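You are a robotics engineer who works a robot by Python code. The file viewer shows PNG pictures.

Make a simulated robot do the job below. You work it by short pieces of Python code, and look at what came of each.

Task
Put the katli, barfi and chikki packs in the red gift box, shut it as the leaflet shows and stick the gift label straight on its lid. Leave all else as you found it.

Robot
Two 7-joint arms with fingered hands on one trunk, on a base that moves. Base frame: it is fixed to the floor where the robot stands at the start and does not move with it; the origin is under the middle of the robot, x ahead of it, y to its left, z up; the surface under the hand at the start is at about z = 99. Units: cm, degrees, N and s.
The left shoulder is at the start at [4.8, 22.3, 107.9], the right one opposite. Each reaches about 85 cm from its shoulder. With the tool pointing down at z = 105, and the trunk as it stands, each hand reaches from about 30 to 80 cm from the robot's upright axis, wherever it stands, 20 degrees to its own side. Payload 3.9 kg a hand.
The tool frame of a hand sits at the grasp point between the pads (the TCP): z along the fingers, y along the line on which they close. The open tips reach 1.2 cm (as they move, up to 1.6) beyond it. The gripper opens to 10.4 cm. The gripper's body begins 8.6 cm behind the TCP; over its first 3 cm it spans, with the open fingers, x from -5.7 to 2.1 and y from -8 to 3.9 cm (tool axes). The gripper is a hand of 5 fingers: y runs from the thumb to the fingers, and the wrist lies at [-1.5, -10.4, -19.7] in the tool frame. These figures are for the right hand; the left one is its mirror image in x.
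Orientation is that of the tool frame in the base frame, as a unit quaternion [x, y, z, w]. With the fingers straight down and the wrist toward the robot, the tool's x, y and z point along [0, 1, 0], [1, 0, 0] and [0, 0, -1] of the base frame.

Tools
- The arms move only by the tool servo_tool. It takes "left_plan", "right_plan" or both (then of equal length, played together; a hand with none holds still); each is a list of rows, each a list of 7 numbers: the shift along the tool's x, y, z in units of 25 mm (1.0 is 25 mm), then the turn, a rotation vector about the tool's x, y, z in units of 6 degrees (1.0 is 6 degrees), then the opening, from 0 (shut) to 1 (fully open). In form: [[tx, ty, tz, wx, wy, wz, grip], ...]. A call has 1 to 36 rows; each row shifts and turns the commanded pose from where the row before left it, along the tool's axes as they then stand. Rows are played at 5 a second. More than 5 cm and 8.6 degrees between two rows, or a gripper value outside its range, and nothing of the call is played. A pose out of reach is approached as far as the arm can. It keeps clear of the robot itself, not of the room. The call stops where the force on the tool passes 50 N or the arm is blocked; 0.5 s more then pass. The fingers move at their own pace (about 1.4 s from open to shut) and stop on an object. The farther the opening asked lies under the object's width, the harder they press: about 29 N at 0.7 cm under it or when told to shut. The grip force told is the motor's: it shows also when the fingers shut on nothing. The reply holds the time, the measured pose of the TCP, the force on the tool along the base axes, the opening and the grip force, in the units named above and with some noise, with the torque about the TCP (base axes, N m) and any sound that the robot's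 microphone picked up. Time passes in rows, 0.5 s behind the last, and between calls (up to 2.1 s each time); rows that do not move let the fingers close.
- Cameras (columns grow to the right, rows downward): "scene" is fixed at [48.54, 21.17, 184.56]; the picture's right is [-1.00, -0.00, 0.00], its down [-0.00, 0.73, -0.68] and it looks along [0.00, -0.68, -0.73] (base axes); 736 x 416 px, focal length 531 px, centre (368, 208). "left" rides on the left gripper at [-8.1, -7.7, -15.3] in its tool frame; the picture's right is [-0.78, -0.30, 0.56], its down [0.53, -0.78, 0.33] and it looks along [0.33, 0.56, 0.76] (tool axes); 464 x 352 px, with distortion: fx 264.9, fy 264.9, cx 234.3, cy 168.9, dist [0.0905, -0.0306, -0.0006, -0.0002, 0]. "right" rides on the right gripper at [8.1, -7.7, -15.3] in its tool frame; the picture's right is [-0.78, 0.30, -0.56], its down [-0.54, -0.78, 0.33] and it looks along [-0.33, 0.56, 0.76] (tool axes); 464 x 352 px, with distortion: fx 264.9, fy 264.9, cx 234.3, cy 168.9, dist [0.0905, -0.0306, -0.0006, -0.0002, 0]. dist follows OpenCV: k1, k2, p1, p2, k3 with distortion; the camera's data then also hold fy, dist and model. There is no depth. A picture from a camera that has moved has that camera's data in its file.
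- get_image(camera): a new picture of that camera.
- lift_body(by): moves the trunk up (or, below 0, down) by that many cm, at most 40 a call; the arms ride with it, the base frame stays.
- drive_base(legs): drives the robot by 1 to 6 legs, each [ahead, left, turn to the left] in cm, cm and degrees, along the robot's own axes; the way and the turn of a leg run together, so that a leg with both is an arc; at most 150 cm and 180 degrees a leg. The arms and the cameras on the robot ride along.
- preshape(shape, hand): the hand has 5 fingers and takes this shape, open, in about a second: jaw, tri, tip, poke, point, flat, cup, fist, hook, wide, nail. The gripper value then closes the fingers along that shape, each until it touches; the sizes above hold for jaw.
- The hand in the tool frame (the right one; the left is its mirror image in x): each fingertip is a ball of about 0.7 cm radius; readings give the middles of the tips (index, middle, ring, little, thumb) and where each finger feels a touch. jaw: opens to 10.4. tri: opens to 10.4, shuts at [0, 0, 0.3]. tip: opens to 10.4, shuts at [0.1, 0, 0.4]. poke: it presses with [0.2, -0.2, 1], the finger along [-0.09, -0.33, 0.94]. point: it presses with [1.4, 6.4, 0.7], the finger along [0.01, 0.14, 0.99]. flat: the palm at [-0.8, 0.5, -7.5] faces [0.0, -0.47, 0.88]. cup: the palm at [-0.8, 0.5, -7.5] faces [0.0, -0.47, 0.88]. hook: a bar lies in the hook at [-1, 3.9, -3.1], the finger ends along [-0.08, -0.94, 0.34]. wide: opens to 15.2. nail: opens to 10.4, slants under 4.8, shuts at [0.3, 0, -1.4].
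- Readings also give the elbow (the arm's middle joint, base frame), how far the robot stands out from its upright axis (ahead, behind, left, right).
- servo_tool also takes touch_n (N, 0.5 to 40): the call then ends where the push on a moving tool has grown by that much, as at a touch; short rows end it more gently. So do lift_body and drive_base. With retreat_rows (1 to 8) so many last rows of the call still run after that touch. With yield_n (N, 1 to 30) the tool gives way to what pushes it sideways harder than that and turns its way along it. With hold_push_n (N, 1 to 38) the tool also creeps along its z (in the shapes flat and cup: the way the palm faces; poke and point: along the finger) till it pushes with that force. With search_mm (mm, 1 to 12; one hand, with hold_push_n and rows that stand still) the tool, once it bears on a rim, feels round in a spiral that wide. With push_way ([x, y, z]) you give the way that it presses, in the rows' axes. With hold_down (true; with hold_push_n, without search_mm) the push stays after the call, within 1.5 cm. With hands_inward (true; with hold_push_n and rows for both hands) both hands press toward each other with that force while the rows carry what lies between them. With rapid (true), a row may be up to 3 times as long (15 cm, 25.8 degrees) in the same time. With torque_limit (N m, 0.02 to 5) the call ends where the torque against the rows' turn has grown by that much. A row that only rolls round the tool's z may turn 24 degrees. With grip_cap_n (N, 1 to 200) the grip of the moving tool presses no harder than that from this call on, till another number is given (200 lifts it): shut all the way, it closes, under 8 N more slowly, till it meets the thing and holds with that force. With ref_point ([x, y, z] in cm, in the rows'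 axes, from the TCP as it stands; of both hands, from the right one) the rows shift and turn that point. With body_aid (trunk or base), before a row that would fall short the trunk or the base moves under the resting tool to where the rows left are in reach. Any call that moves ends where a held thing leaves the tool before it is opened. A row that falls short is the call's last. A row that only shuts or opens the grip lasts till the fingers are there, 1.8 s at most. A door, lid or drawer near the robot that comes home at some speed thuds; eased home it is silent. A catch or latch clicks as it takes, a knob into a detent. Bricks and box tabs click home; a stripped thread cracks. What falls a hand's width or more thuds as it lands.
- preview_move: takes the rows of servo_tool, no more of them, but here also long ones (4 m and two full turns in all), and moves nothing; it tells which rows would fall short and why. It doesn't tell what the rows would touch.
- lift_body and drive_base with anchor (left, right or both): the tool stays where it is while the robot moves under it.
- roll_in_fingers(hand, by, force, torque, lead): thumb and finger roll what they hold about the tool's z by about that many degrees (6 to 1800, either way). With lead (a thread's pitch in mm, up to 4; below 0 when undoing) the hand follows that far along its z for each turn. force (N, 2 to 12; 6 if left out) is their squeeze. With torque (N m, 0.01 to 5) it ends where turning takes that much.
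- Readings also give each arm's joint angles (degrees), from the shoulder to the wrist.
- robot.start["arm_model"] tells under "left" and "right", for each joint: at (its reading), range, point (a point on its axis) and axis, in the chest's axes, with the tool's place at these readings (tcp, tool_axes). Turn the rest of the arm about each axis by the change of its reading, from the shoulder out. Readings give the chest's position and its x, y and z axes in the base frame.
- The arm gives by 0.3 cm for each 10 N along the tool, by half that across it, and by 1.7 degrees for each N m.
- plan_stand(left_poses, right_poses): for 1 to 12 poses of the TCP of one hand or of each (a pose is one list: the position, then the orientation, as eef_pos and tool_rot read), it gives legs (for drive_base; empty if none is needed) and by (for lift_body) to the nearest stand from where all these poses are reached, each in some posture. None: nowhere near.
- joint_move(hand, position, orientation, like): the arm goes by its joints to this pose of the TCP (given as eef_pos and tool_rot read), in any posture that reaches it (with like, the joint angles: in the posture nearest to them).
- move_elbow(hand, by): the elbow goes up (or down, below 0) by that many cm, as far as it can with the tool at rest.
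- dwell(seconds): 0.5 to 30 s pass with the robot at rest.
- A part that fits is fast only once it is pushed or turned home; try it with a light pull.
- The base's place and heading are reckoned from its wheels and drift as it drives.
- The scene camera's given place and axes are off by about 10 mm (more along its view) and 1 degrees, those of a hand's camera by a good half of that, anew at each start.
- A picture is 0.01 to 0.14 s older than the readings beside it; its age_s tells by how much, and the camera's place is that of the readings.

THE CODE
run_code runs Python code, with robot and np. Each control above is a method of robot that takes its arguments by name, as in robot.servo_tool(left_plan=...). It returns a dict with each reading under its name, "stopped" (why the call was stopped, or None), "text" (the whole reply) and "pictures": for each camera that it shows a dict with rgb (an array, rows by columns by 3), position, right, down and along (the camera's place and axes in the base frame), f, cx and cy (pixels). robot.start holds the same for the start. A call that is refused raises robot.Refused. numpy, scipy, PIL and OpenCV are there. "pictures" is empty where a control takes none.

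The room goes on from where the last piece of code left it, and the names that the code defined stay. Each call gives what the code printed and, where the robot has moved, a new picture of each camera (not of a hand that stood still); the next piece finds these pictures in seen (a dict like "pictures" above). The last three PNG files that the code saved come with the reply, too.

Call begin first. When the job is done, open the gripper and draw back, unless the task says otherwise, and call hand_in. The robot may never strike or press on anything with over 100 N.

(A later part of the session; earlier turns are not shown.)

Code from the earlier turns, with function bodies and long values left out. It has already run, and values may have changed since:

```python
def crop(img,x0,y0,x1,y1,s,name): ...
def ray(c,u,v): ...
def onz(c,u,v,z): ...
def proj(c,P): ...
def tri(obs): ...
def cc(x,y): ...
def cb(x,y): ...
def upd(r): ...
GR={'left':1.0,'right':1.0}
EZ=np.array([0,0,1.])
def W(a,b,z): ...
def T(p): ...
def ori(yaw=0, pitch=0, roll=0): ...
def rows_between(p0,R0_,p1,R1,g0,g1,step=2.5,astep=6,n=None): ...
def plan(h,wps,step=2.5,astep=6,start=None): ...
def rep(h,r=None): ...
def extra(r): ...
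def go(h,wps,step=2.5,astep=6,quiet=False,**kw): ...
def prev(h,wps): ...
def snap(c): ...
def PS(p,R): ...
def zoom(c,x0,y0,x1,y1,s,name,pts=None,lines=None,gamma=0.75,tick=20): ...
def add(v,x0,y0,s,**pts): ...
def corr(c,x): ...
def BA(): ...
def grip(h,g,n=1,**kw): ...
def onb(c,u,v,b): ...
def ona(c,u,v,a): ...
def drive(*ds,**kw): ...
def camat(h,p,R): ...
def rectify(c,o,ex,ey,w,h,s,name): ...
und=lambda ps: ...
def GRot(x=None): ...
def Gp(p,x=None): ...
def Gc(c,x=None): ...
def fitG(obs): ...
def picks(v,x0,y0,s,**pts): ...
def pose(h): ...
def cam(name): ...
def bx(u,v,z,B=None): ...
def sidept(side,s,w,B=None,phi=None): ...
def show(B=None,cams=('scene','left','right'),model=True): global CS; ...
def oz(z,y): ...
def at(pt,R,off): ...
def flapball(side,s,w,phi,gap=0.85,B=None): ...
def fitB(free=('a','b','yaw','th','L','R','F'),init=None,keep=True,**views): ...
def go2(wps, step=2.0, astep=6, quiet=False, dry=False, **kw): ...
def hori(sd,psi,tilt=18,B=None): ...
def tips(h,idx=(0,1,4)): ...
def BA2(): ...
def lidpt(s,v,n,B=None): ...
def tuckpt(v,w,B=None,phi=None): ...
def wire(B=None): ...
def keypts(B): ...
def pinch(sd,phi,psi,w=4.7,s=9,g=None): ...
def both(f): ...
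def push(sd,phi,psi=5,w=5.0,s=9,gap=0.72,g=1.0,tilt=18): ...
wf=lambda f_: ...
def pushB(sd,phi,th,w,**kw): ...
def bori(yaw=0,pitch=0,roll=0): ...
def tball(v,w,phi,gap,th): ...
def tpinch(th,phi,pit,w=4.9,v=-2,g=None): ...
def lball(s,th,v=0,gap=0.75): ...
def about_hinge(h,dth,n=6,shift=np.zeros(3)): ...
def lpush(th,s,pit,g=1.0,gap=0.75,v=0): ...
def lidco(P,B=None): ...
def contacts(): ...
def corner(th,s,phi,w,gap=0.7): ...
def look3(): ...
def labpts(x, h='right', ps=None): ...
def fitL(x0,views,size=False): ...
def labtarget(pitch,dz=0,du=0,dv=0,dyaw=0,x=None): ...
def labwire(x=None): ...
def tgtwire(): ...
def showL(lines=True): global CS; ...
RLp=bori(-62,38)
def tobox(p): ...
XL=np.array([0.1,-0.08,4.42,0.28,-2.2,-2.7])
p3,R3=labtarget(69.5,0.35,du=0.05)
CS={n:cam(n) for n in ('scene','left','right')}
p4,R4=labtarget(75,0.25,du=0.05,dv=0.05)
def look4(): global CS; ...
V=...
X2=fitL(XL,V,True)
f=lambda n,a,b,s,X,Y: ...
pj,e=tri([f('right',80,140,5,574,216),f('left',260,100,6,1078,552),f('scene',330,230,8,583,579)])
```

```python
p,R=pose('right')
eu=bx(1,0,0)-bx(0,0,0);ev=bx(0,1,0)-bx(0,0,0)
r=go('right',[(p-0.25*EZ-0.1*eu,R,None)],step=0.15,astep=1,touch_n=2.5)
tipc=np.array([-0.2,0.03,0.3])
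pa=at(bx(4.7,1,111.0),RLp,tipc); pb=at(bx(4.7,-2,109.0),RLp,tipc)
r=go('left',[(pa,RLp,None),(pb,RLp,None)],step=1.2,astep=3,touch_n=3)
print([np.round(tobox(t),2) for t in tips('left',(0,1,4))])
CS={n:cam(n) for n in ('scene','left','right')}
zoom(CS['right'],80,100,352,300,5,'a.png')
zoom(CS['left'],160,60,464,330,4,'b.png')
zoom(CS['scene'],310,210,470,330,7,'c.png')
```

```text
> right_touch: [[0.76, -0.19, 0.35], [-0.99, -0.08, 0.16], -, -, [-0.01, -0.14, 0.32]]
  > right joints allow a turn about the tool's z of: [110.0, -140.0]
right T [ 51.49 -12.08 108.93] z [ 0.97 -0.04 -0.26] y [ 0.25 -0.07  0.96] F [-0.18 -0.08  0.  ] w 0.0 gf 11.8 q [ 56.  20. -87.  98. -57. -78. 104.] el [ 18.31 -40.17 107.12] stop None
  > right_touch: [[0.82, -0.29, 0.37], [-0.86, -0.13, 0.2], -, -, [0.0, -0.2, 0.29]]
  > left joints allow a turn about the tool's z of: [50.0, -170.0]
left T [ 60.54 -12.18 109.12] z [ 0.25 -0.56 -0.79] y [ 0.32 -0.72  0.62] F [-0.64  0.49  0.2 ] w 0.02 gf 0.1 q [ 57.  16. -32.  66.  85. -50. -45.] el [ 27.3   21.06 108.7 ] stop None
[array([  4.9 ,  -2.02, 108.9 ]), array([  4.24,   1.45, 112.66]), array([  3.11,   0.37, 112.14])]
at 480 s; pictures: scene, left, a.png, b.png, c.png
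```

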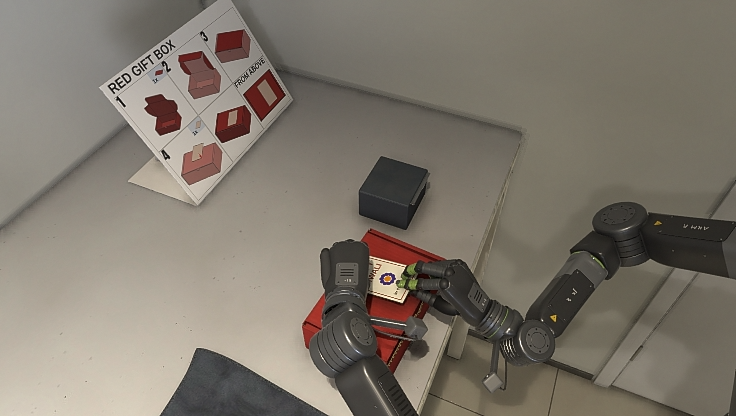

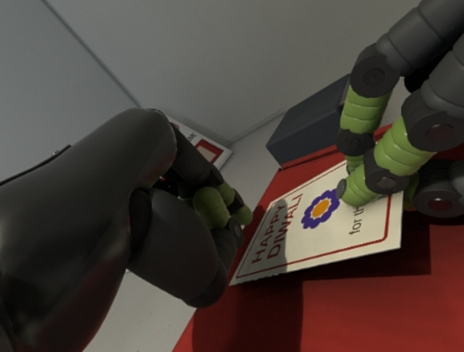

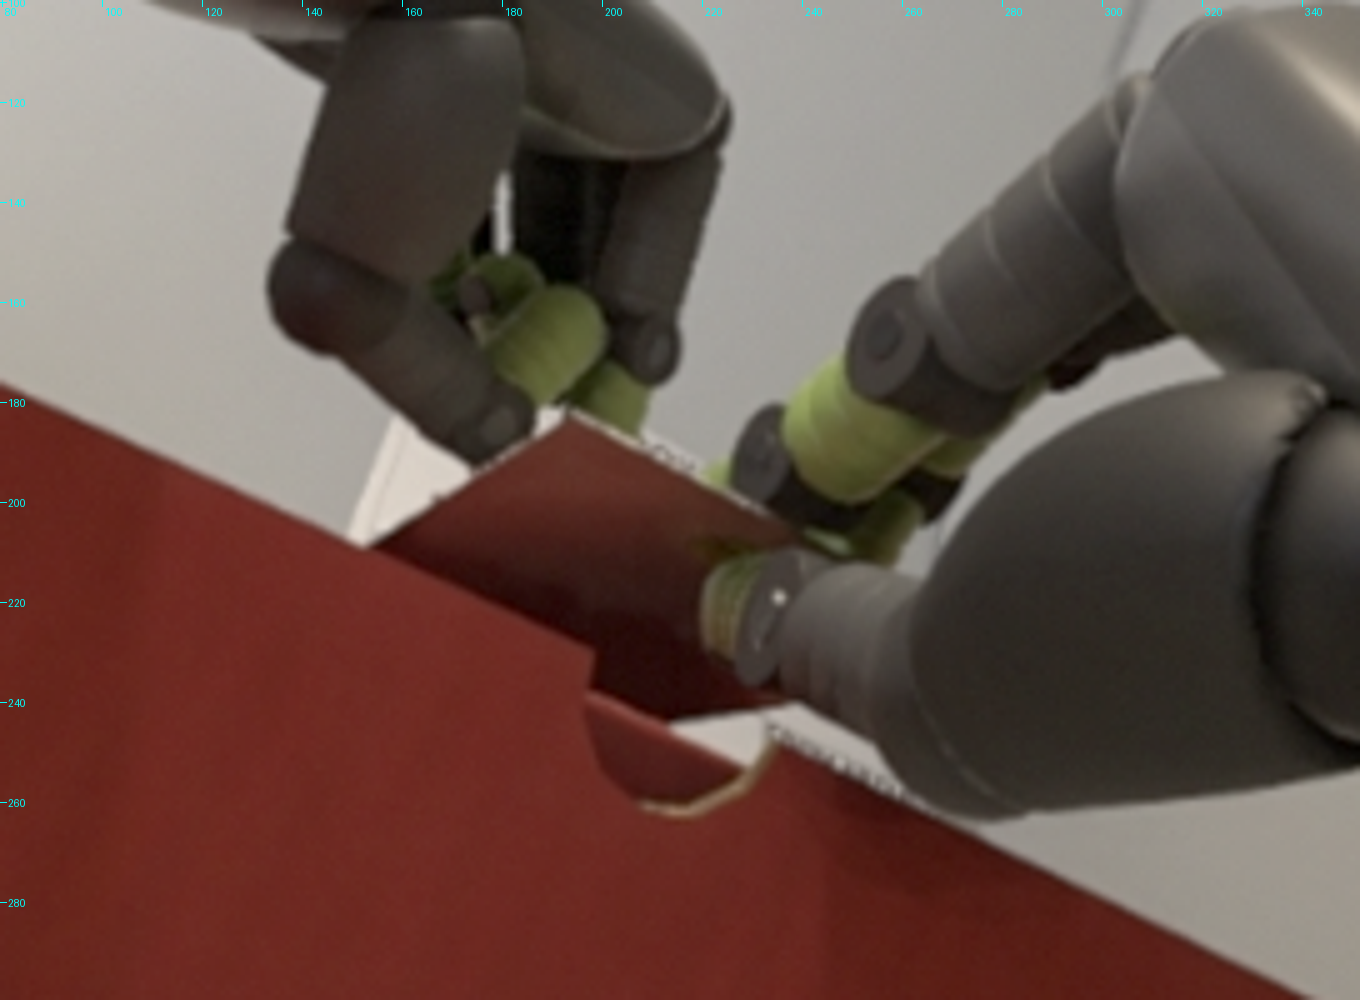

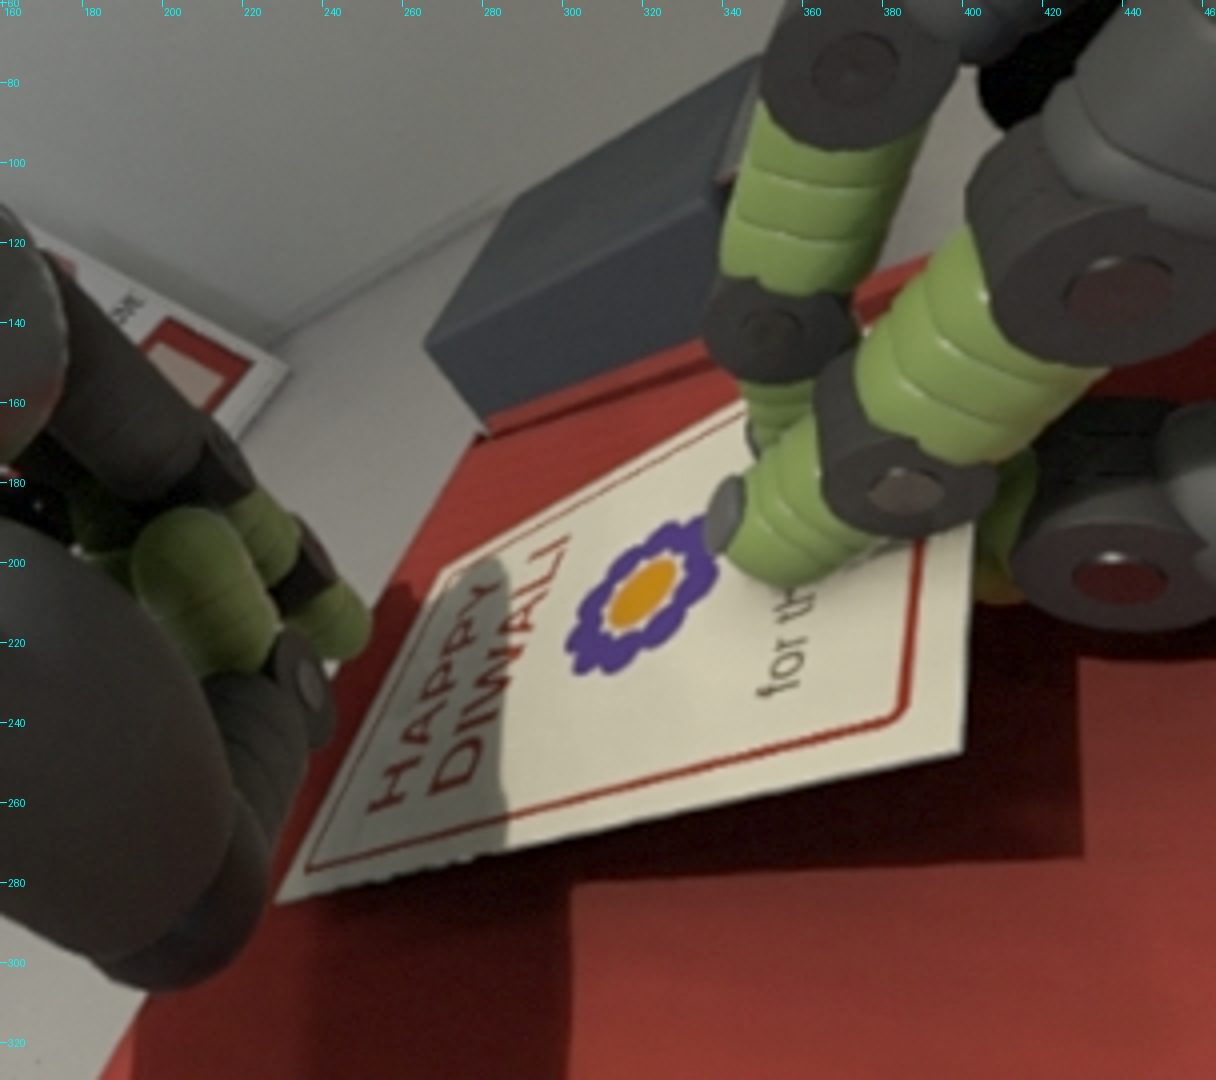

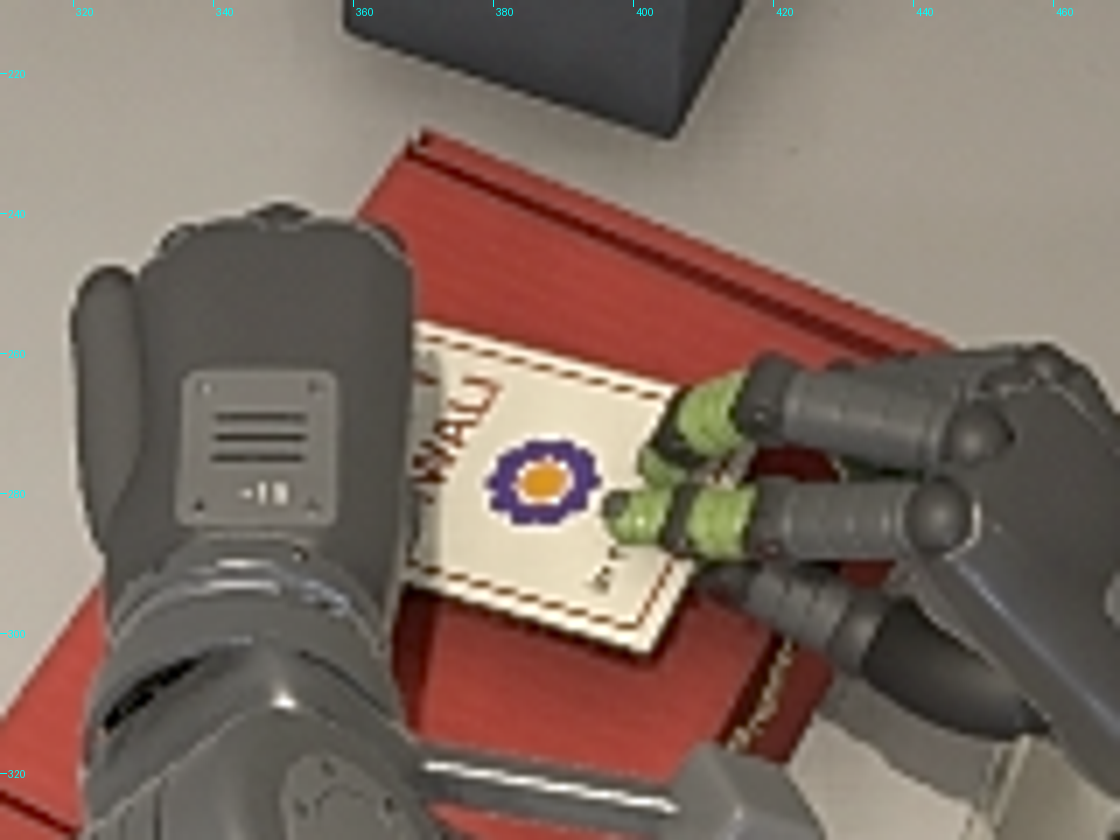

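```python
pb=at(bx(4.55,-2,108.0),RLp,tipc);pc=at(bx(4.55,-2,106.9),RLp,tipc)
r=go('left',[(pb,RLp,None)],step=0.4,astep=3,touch_n=3,quiet=True)
r=go('left',[(pc,RLp,None)],step=0.1,astep=3,touch_n=2.5)
print(r['text'][:300])
print([np.round(tobox(t),2) for t in tips('left',(0,))]);rep('right')
def look5():
    global CS
    CS={n:cam(n) for n in ('scene','left','right')}
    zoom(CS['right'],80,100,352,300,5,'a.png')
    zoom(CS['left'],160,60,464,330,4,'b.png')
    zoom(CS['scene'],310,210,470,330,7,'c.png')
look5()
```

```text
> left_touch: [[-0.25, -0.14, 0.75], -, -, -, -]
  > right_touch: [[0.85, -0.17, 0.42], [-0.95, -0.12, 0.14], -, -, [-0.02, -0.16, 0.26]]
  > left joints allow a turn about the tool's z of: [50.0, -170.0]
  > stopped in row 10 (left hand): the force on the tool changed by as much as was asked; the commanded pose now lies on the row's line, as far along as the tool got
left T [ 60.04 -12.19 107.64] z [ 0.25 -0.56 -0.79] y [ 0.32 -0.72  0.61] F [0.24 0.21 0.5 ] w 0.02 gf 0.0 q [ 55.  16. -34.  67.  86. -48. -46.] el [ 27.21  20.98 108.46] stop stopped in row 10 (left hand): the force on the tool changed by as much as was asked; the commanded pose now lies on the row's line, as far along as the tool got
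time_s: 483.7
left_eef_pos: [50.89, -33.91, 107.64]
left_tool_rot: [0.946, 0.016, 0.005, 0.325]
left_contact_force: [0.3, 0.1, 0.5]
left_moment: [0.02, -0.02, 0.05]
left_gripper_width: 0.02
left_gripper_force: 0.0
left_shape: poke
left_fingertips: [[-0.22, 0.17, 0.39], [0.87, -0.3, -4.73], [2.47, -0
[array([  4.47,  -2.22, 107.44])]
right T [ 51.49 -12.13 108.94] z [ 0.97 -0.03 -0.26] y [ 0.26 -0.07  0.96] F [-0.9  0.6  0.1] w 0.0 gf 12.3 q [ 56.  20. -87.  98. -57. -78. 104.] el [ 18.25 -40.06 107.42] stop stopped in row 10 (left hand): the force on the tool changed by as much as was asked; the commanded pose now lies on the row's line, as far along as the tool got
at 484 s; pictures: scene, left, a.png, b.png, c.png
```

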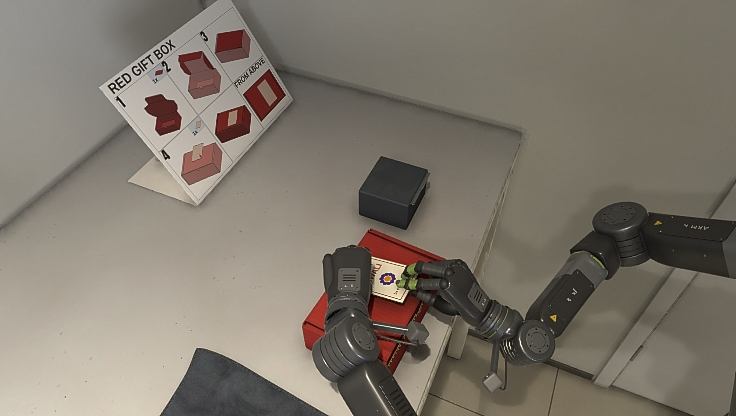

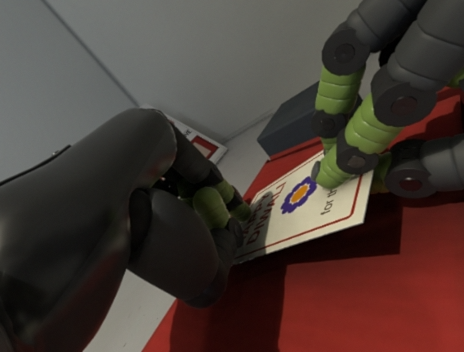

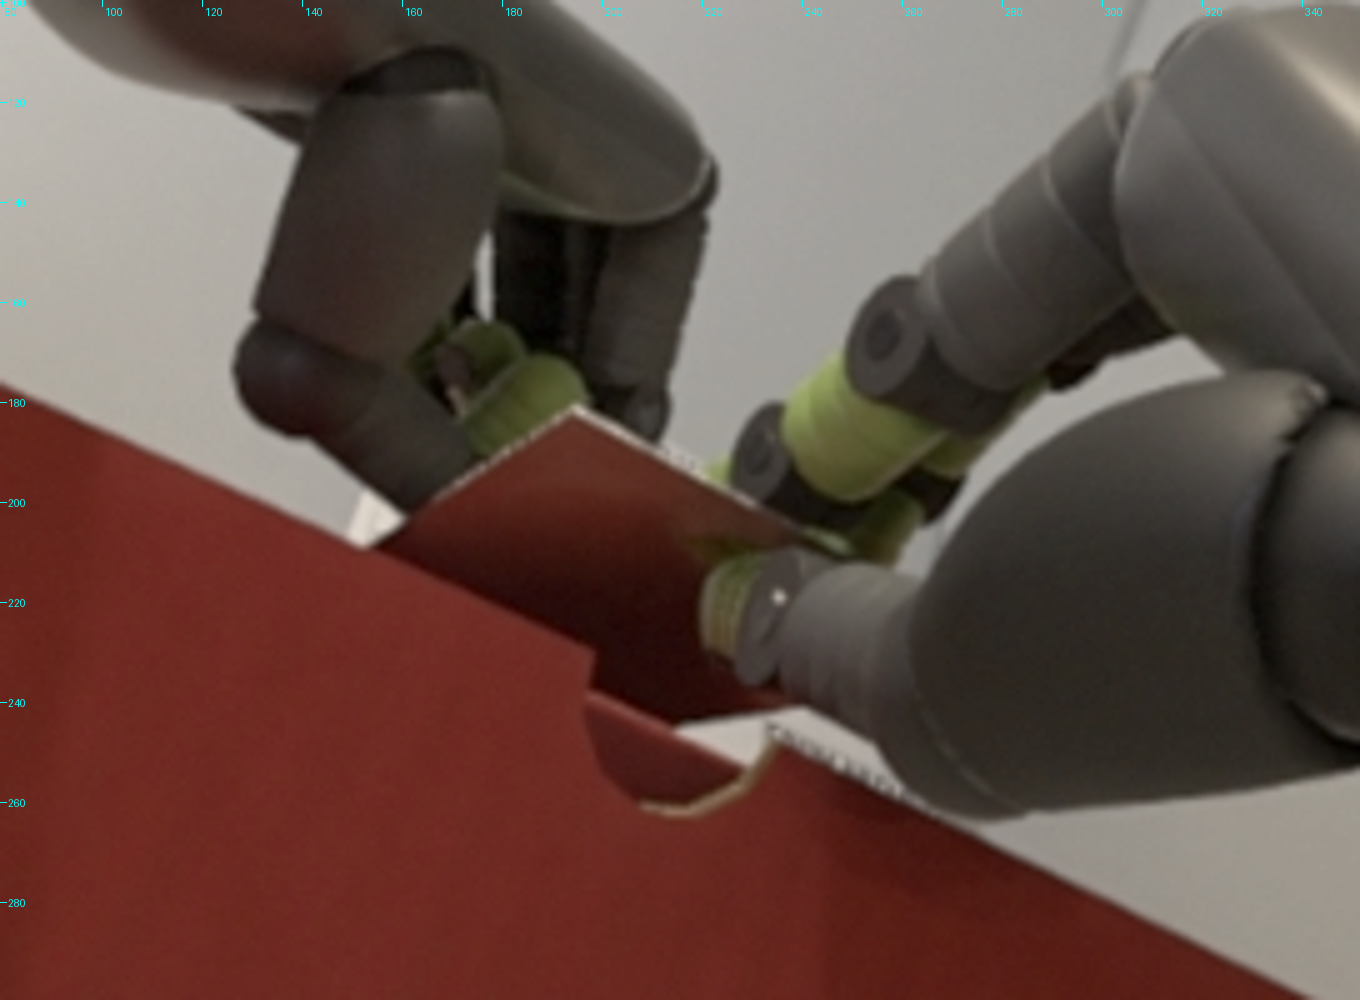

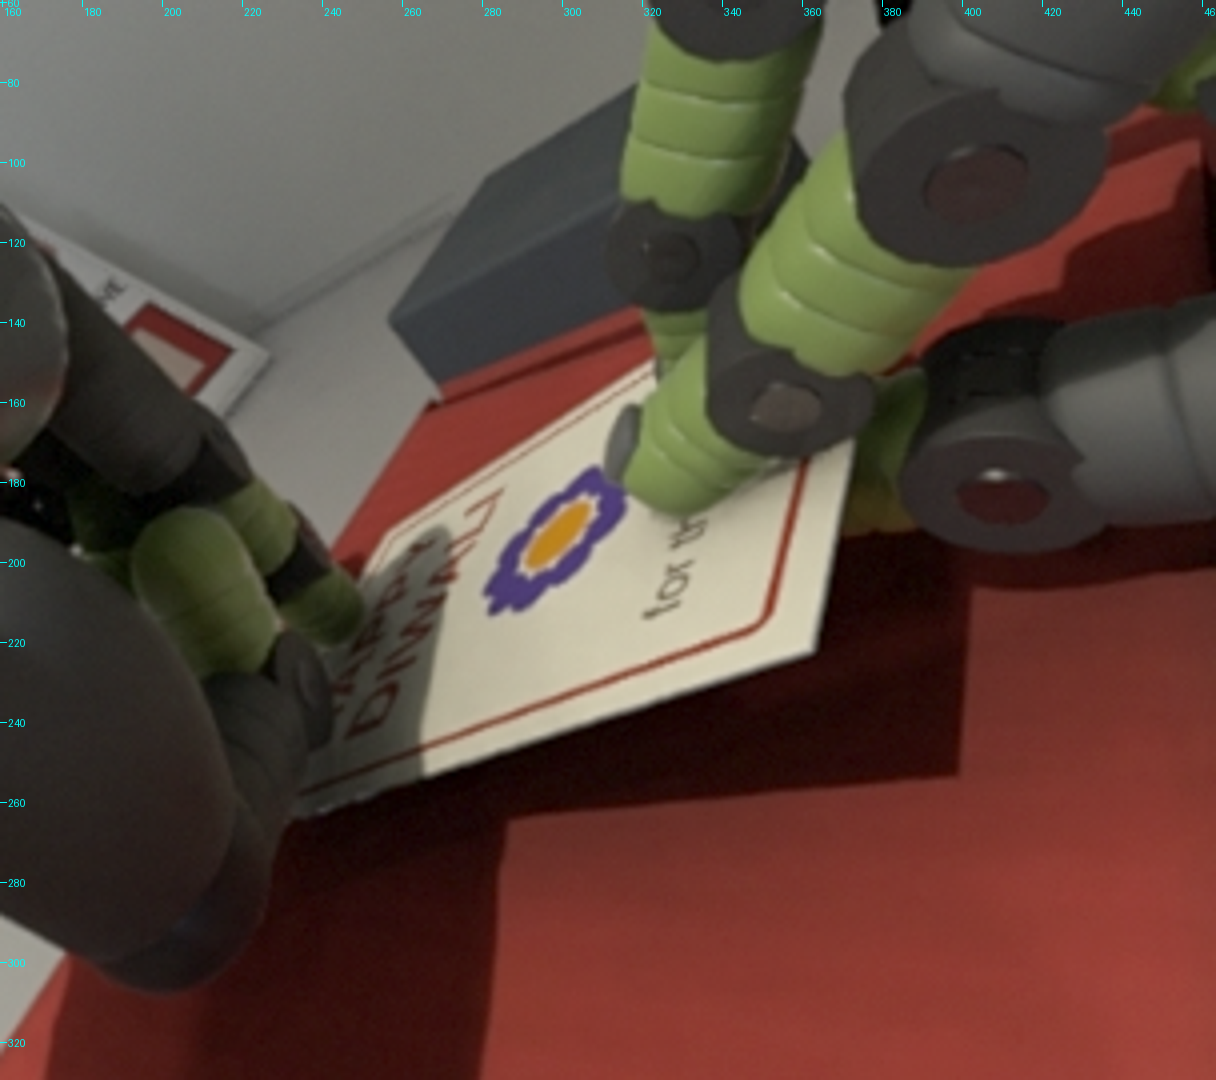

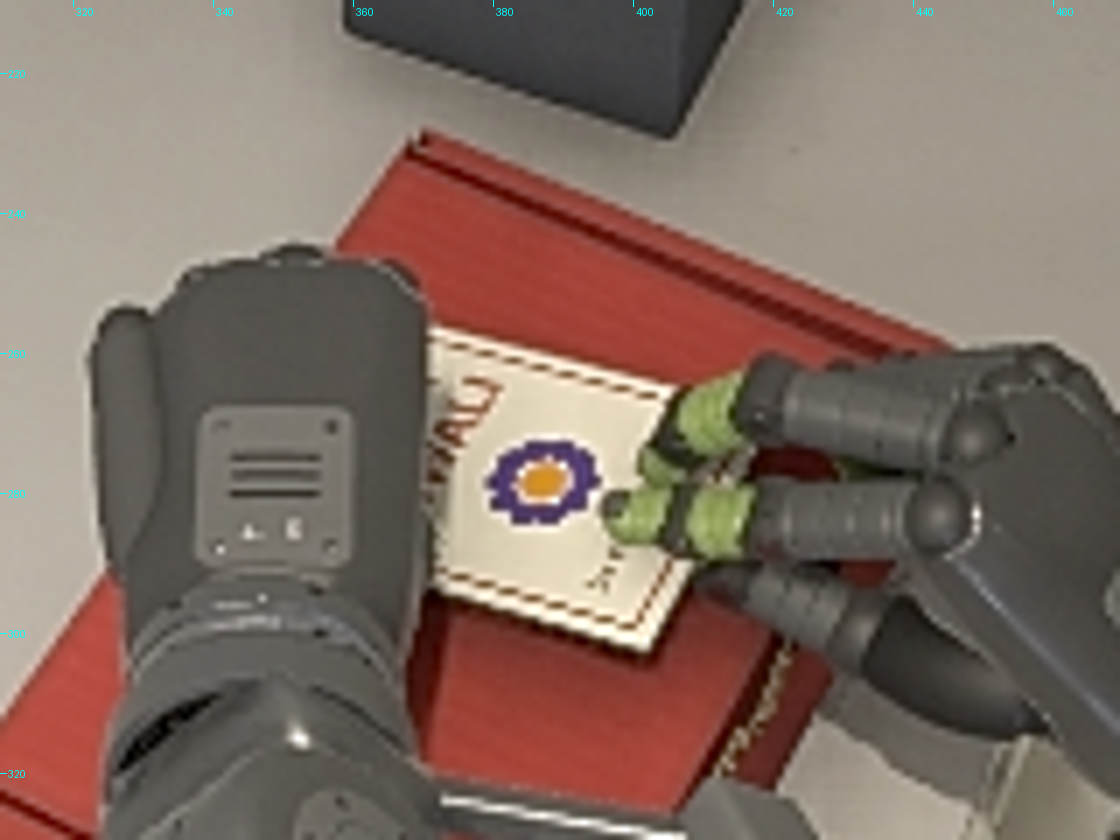

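```python
p,R=pose('left');pw=R.inv().apply([0,0,-1.])
r=upd(robot.servo_tool(left_plan=[[0,0,0,0,0,0,GR['left']]]*6,hold_push_n=3,push_way=list(map(float,pw)),hold_down=True));extra(r);rep('left');rep('right')
print([np.round(tobox(t),2) for t in tips('left',(0,))])
look5()
```

```text
> left_touch: [[-0.33, -0.19, 0.75], -, -, -, -]
  > right_touch: [[0.82, -0.27, 0.39], [-0.87, -0.11, 0.21], -, -, [0.1, -0.16, 0.33]]
  > left joints allow a turn about the tool's z of: [50.0, -180.0]
left T [ 60.02 -12.26 107.52] z [ 0.25 -0.57 -0.78] y [ 0.32 -0.72  0.62] F [ 1.6 -1.5  3.5] w 0.02 gf 0.0 q [ 55.  16. -34.  66.  86. -48. -47.] el [ 26.92  21.37 108.43] stop None
right T [ 51.46 -12.15 108.93] z [ 0.97 -0.03 -0.26] y [ 0.26 -0.07  0.96] F [-0.36  1.37 -0.9 ] w 0.0 gf 10.9 q [ 56.  20. -87.  98. -57. -78. 104.] el [ 18.25 -40.06 107.42] stop None
[array([  4.45,  -2.19, 107.3 ])]
at 485 s; pictures: scene, a.png, b.png, c.png
```

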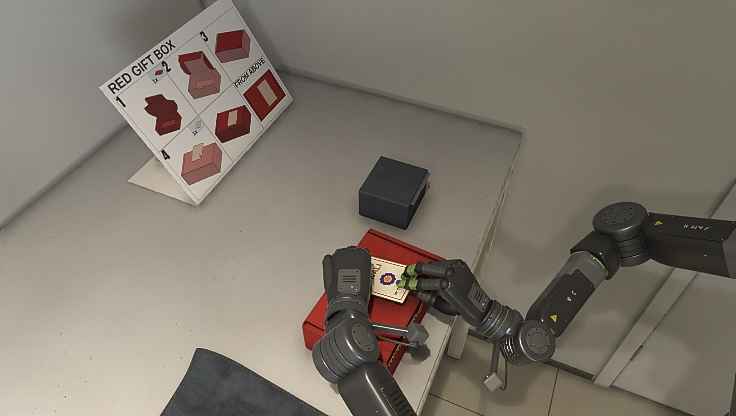

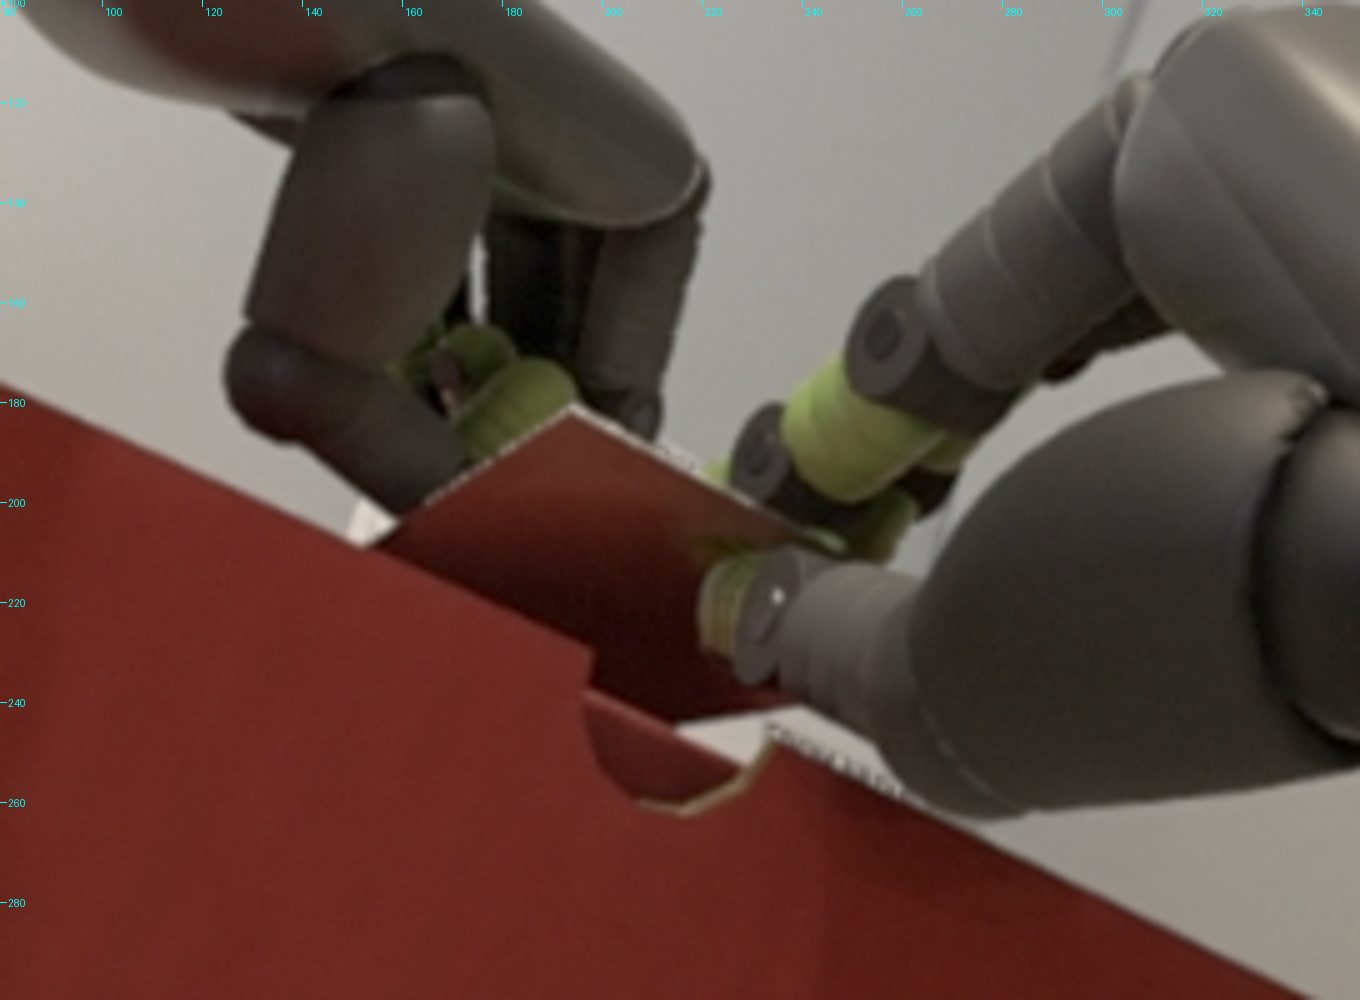

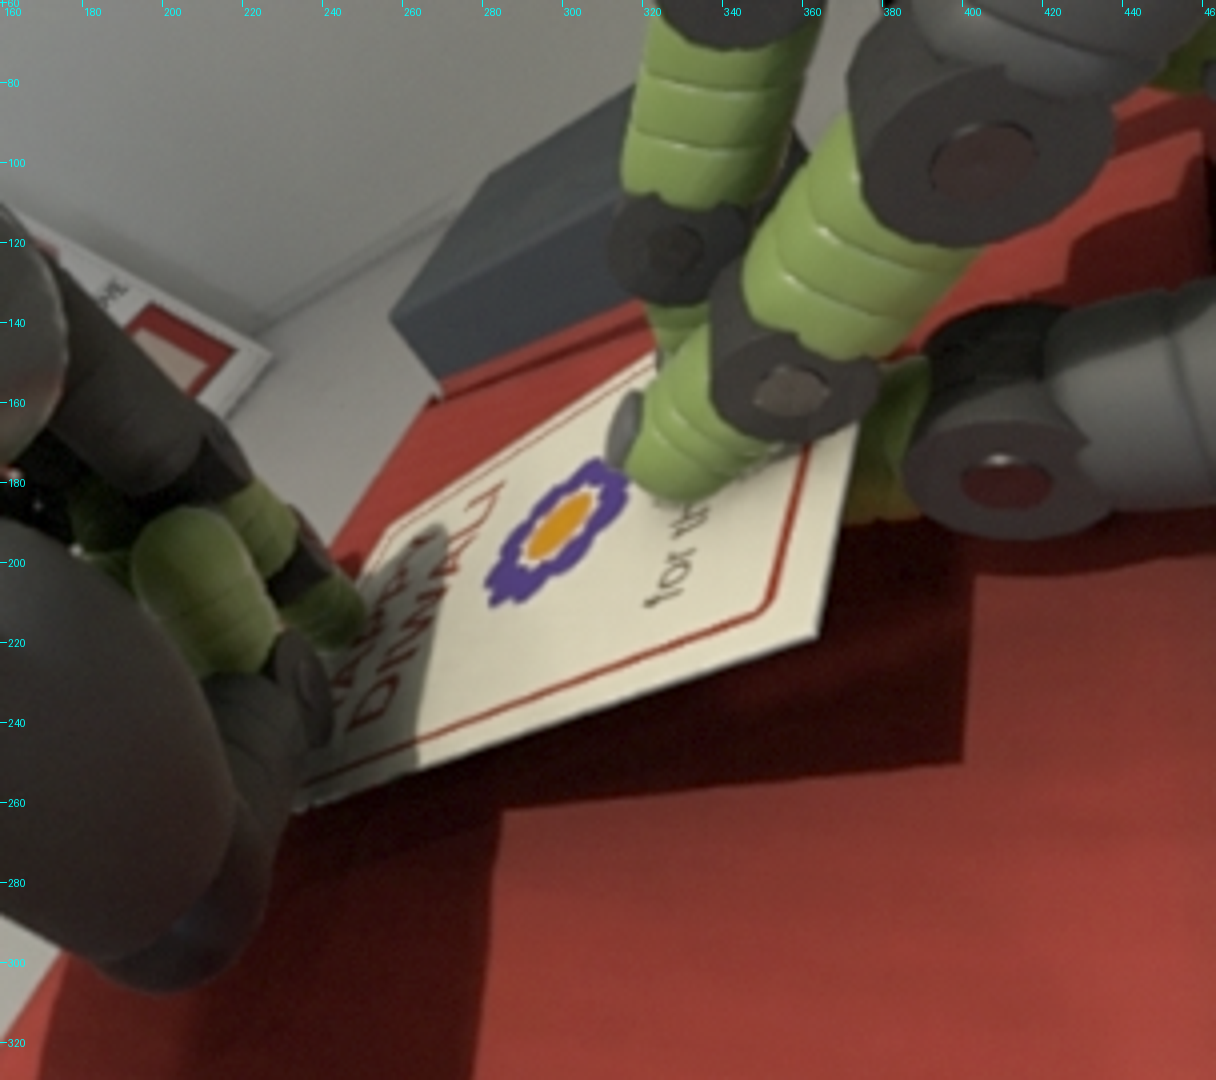

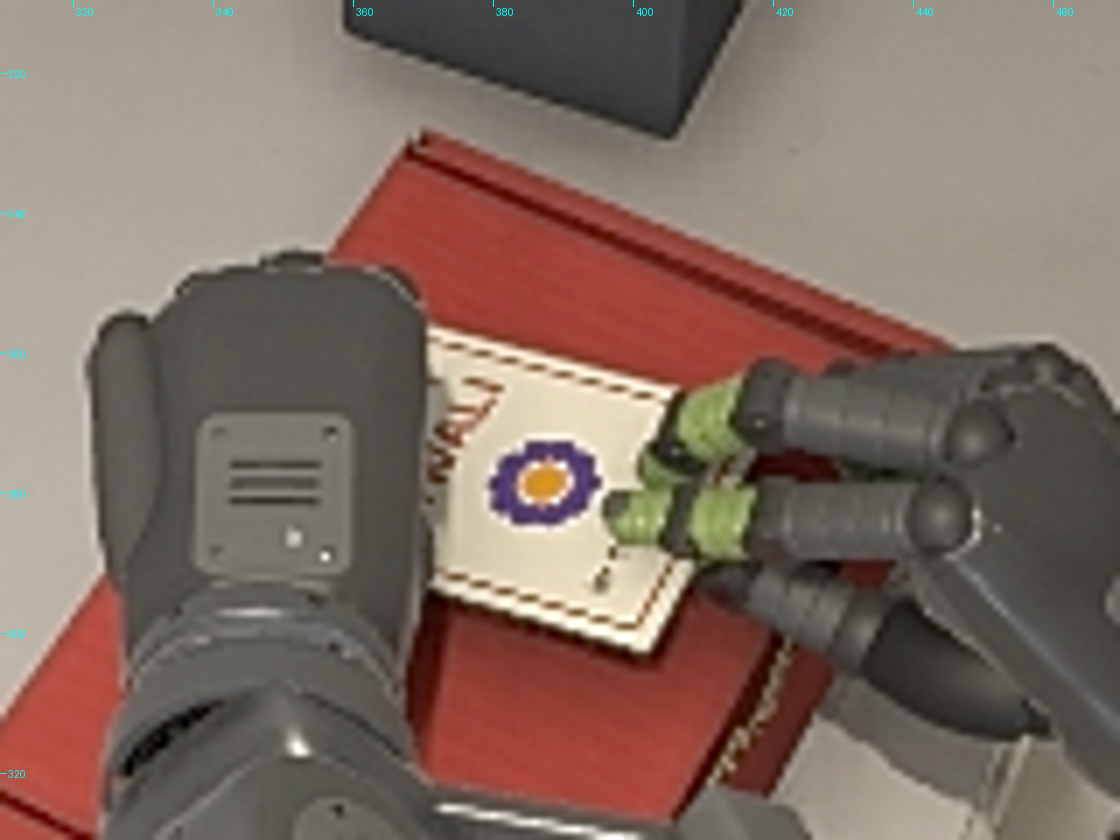

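```python
p,R=pose('right')
r=go('right',[(p+0.15*EZ,R,0.08)],step=1,astep=3)
r=grip('right',0.08,2)
rep('left')
print([np.round(tobox(t),2) for t in tips('right')],[np.round(tobox(t),2) for t in tips('left',(0,))])
look5()
```

```text
> left_touch: [[-0.41, -0.39, 0.61], -, -, -, -]
  > right_touch: [-, -, -, -, [0.03, -0.25, 0.28]]
  > right joints allow a turn about the tool's z of: [110.0, -140.0]
right T [ 51.58 -12.03 109.01] z [ 0.97 -0.03 -0.26] y [ 0.26 -0.07  0.96] F [ 0.09  0.04 -0.4 ] w 0.0 gf 0.1 q [ 56.  20. -87.  98. -57. -78. 103.] el [ 18.76 -40.04 107.56] stop None
  > left_touch: [[-0.61, -0.5, 0.68], -, -, -, -]
  > right_touch: [-, -, -, -, [0.03, -3.67, -3.2]]
  > right joints allow a turn about the tool's z of: [110.0, -140.0]
right T [ 51.55 -11.97 109.11] z [ 0.96 -0.03 -0.26] y [ 0.26 -0.07  0.96] F [0.46 0.19 2.3 ] w 0.51 gf 0.1 q [ 56.  20. -87.  98. -57. -78. 103.] el [ 18.65 -39.72 107.36] stop None
  tips [[0.77, 0.36, 0.5], [-0.76, 0.73, 0.22], [-2.5, -0.4, -6.65], [-3.66, -0.54, -6.96], [-0.05, -1.33, 0.23]]
left T [ 60.2  -12.37 107.66] z [ 0.25 -0.57 -0.78] y [ 0.32 -0.72  0.62] F [ 3.01 -1.23  4.2 ] w 0.02 gf 0.0 q [ 55.  16. -34.  66.  86. -48. -46.] el [ 26.89  21.25 108.75] stop None
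[array([ -3.44,  -1.44, 109.37]), array([ -3.57,  -3.  , 109.71]), array([ -4.12,  -2.18, 107.77])] [array([  4.26,  -1.9 , 107.4 ])]
at 487 s; pictures: scene, right, a.png, b.png, c.png
```

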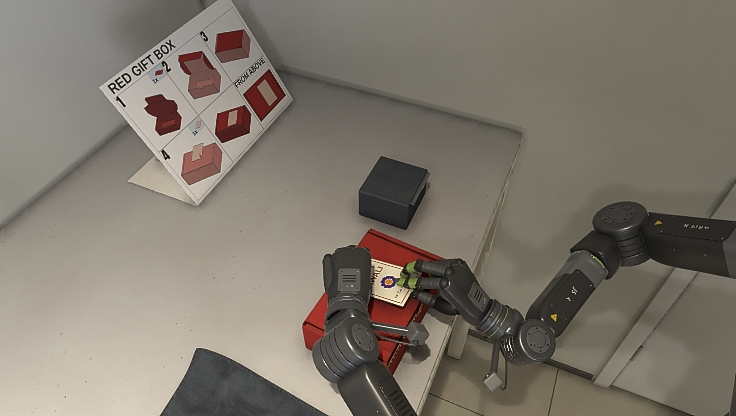

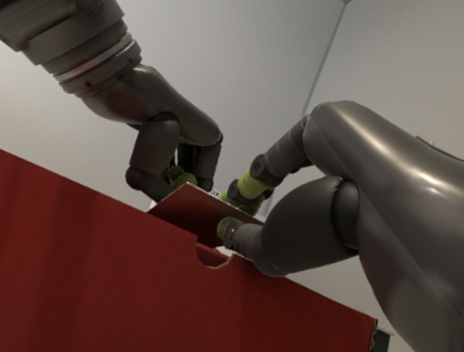

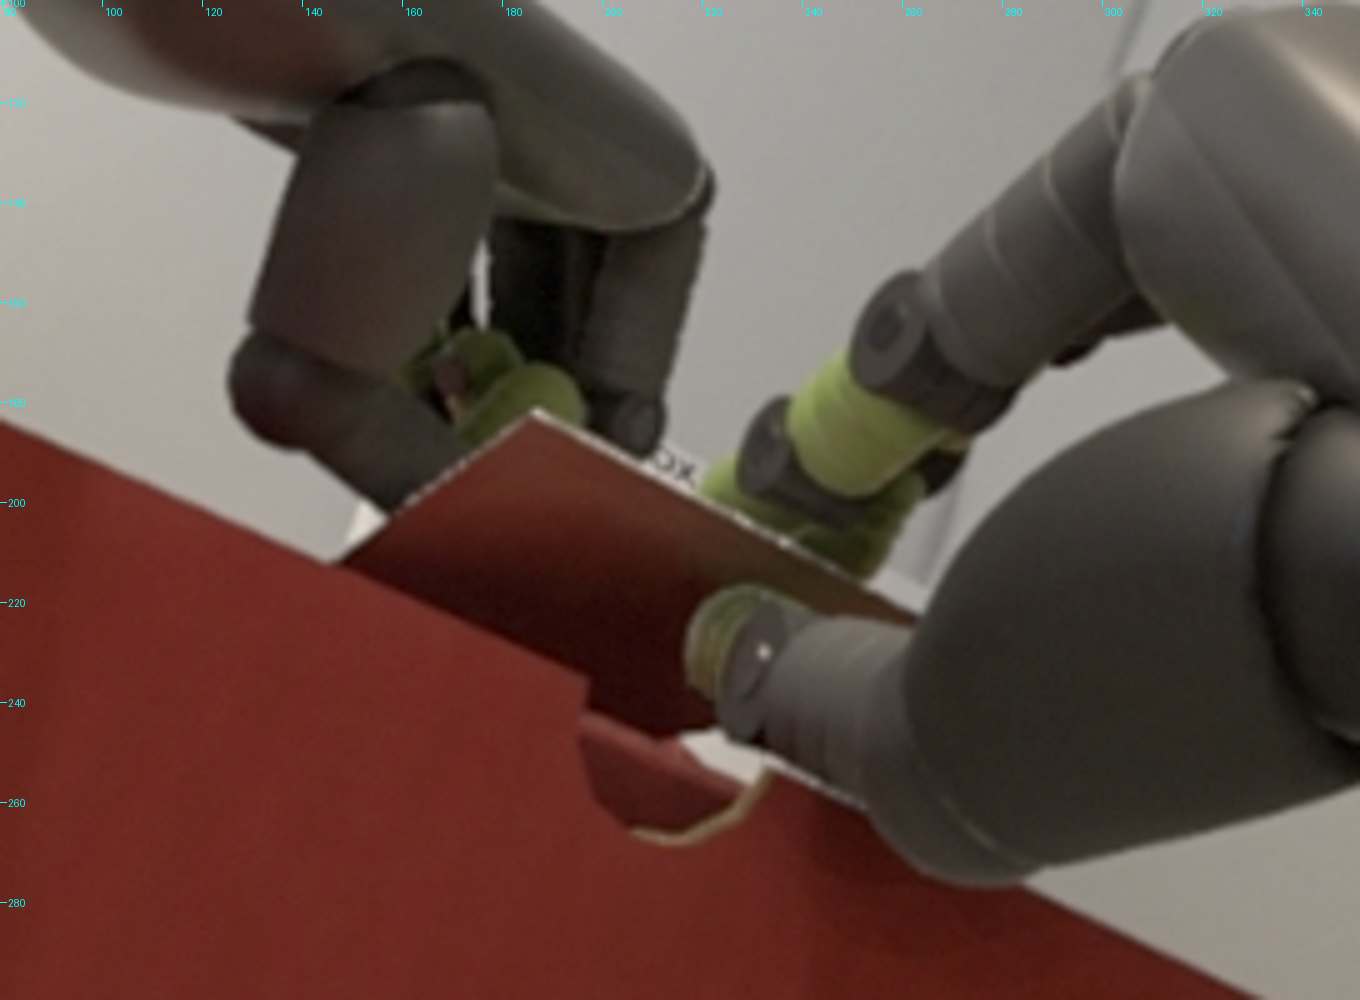

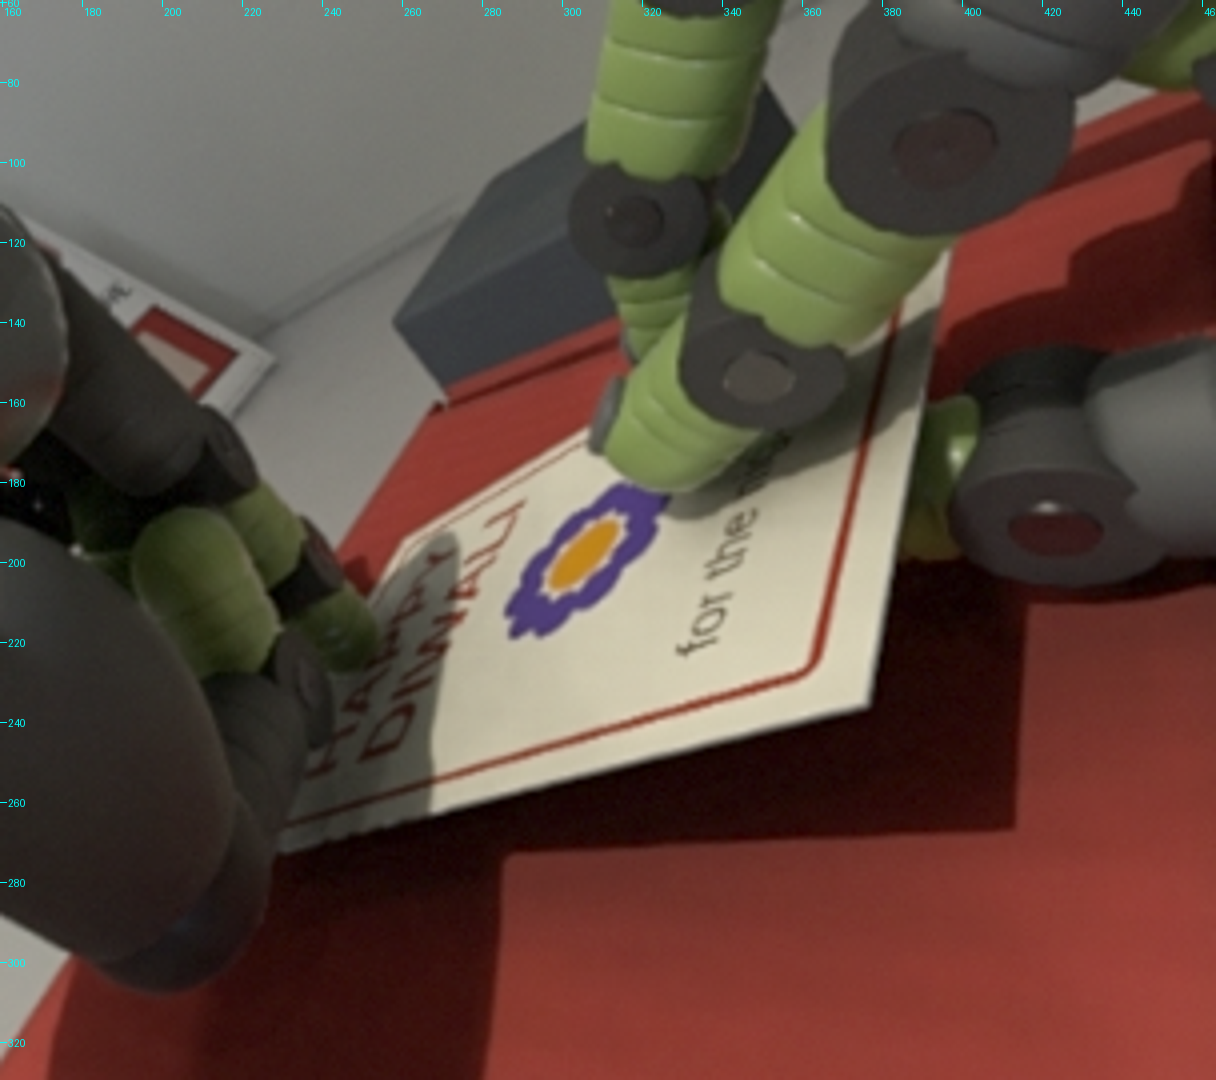

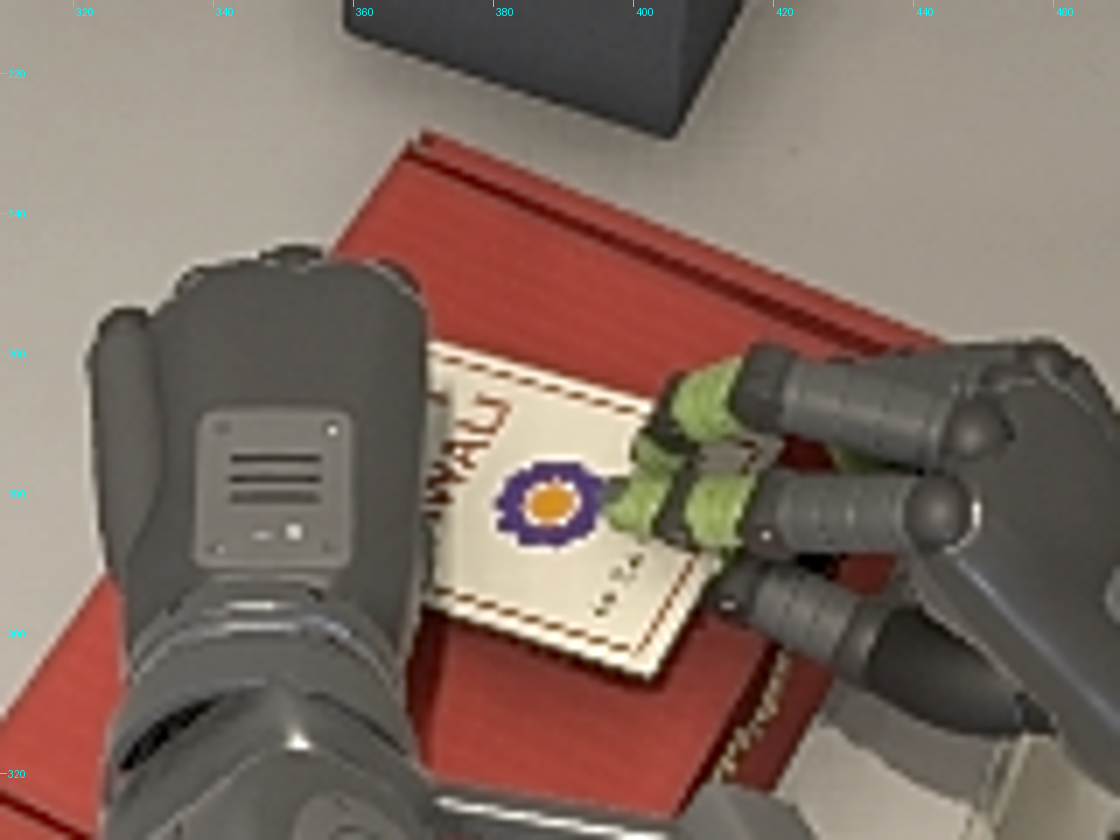

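```python
pj,e=tri([f('right',80,100,5,537,410),f('left',160,60,4,869,707),f('scene',310,210,7,652,679)]);print('NL',np.round(tobox(pj),2),e);NLp=pj
V=[('right',(80,100,5),dict(NL=(537,410),FR=(665,738))),
   ('left',(160,60,4),dict(NL=(869,707),FR=(405,540),NR=(949,250))),
   ('scene',(310,210,7),dict(NL=(652,679)))]
X2=fitL(XL,V)
for n,v in labpts(X2).items(): print(n,np.round(tobox(v),2))
zoom(CS['left'],160,60,464,330,4,'b.png',lines=labwire(X2)+tgtwire())
zoom(CS['scene'],310,210,470,330,7,'c.png',lines=labwire(X2)+tgtwire())
```

```text
NL [ -5.65   2.31 108.86] [0.04 0.12 0.12]
[ 0.43 -0.33  4.38 -6.03 -2.38  0.57] res [ 1.1  2.1  0.6  0.8 10.9  1.8]
   FL [ 61.72  -8.4  106.97]
   FR [ 61.02 -15.86 106.51]
   NL [ 50.41  -7.46 108.83]
   NR [ 49.71 -14.91 108.37]
   C [ 55.72 -11.66 107.67]
FL [  5.87   2.12 106.97]
FR [  5.74  -5.37 106.51]
NL [ -5.48   2.2  108.83]
NR [ -5.61  -5.29 108.37]
C [  0.13  -1.58 107.67]
at 487 s; pictures: b.png, c.png
```

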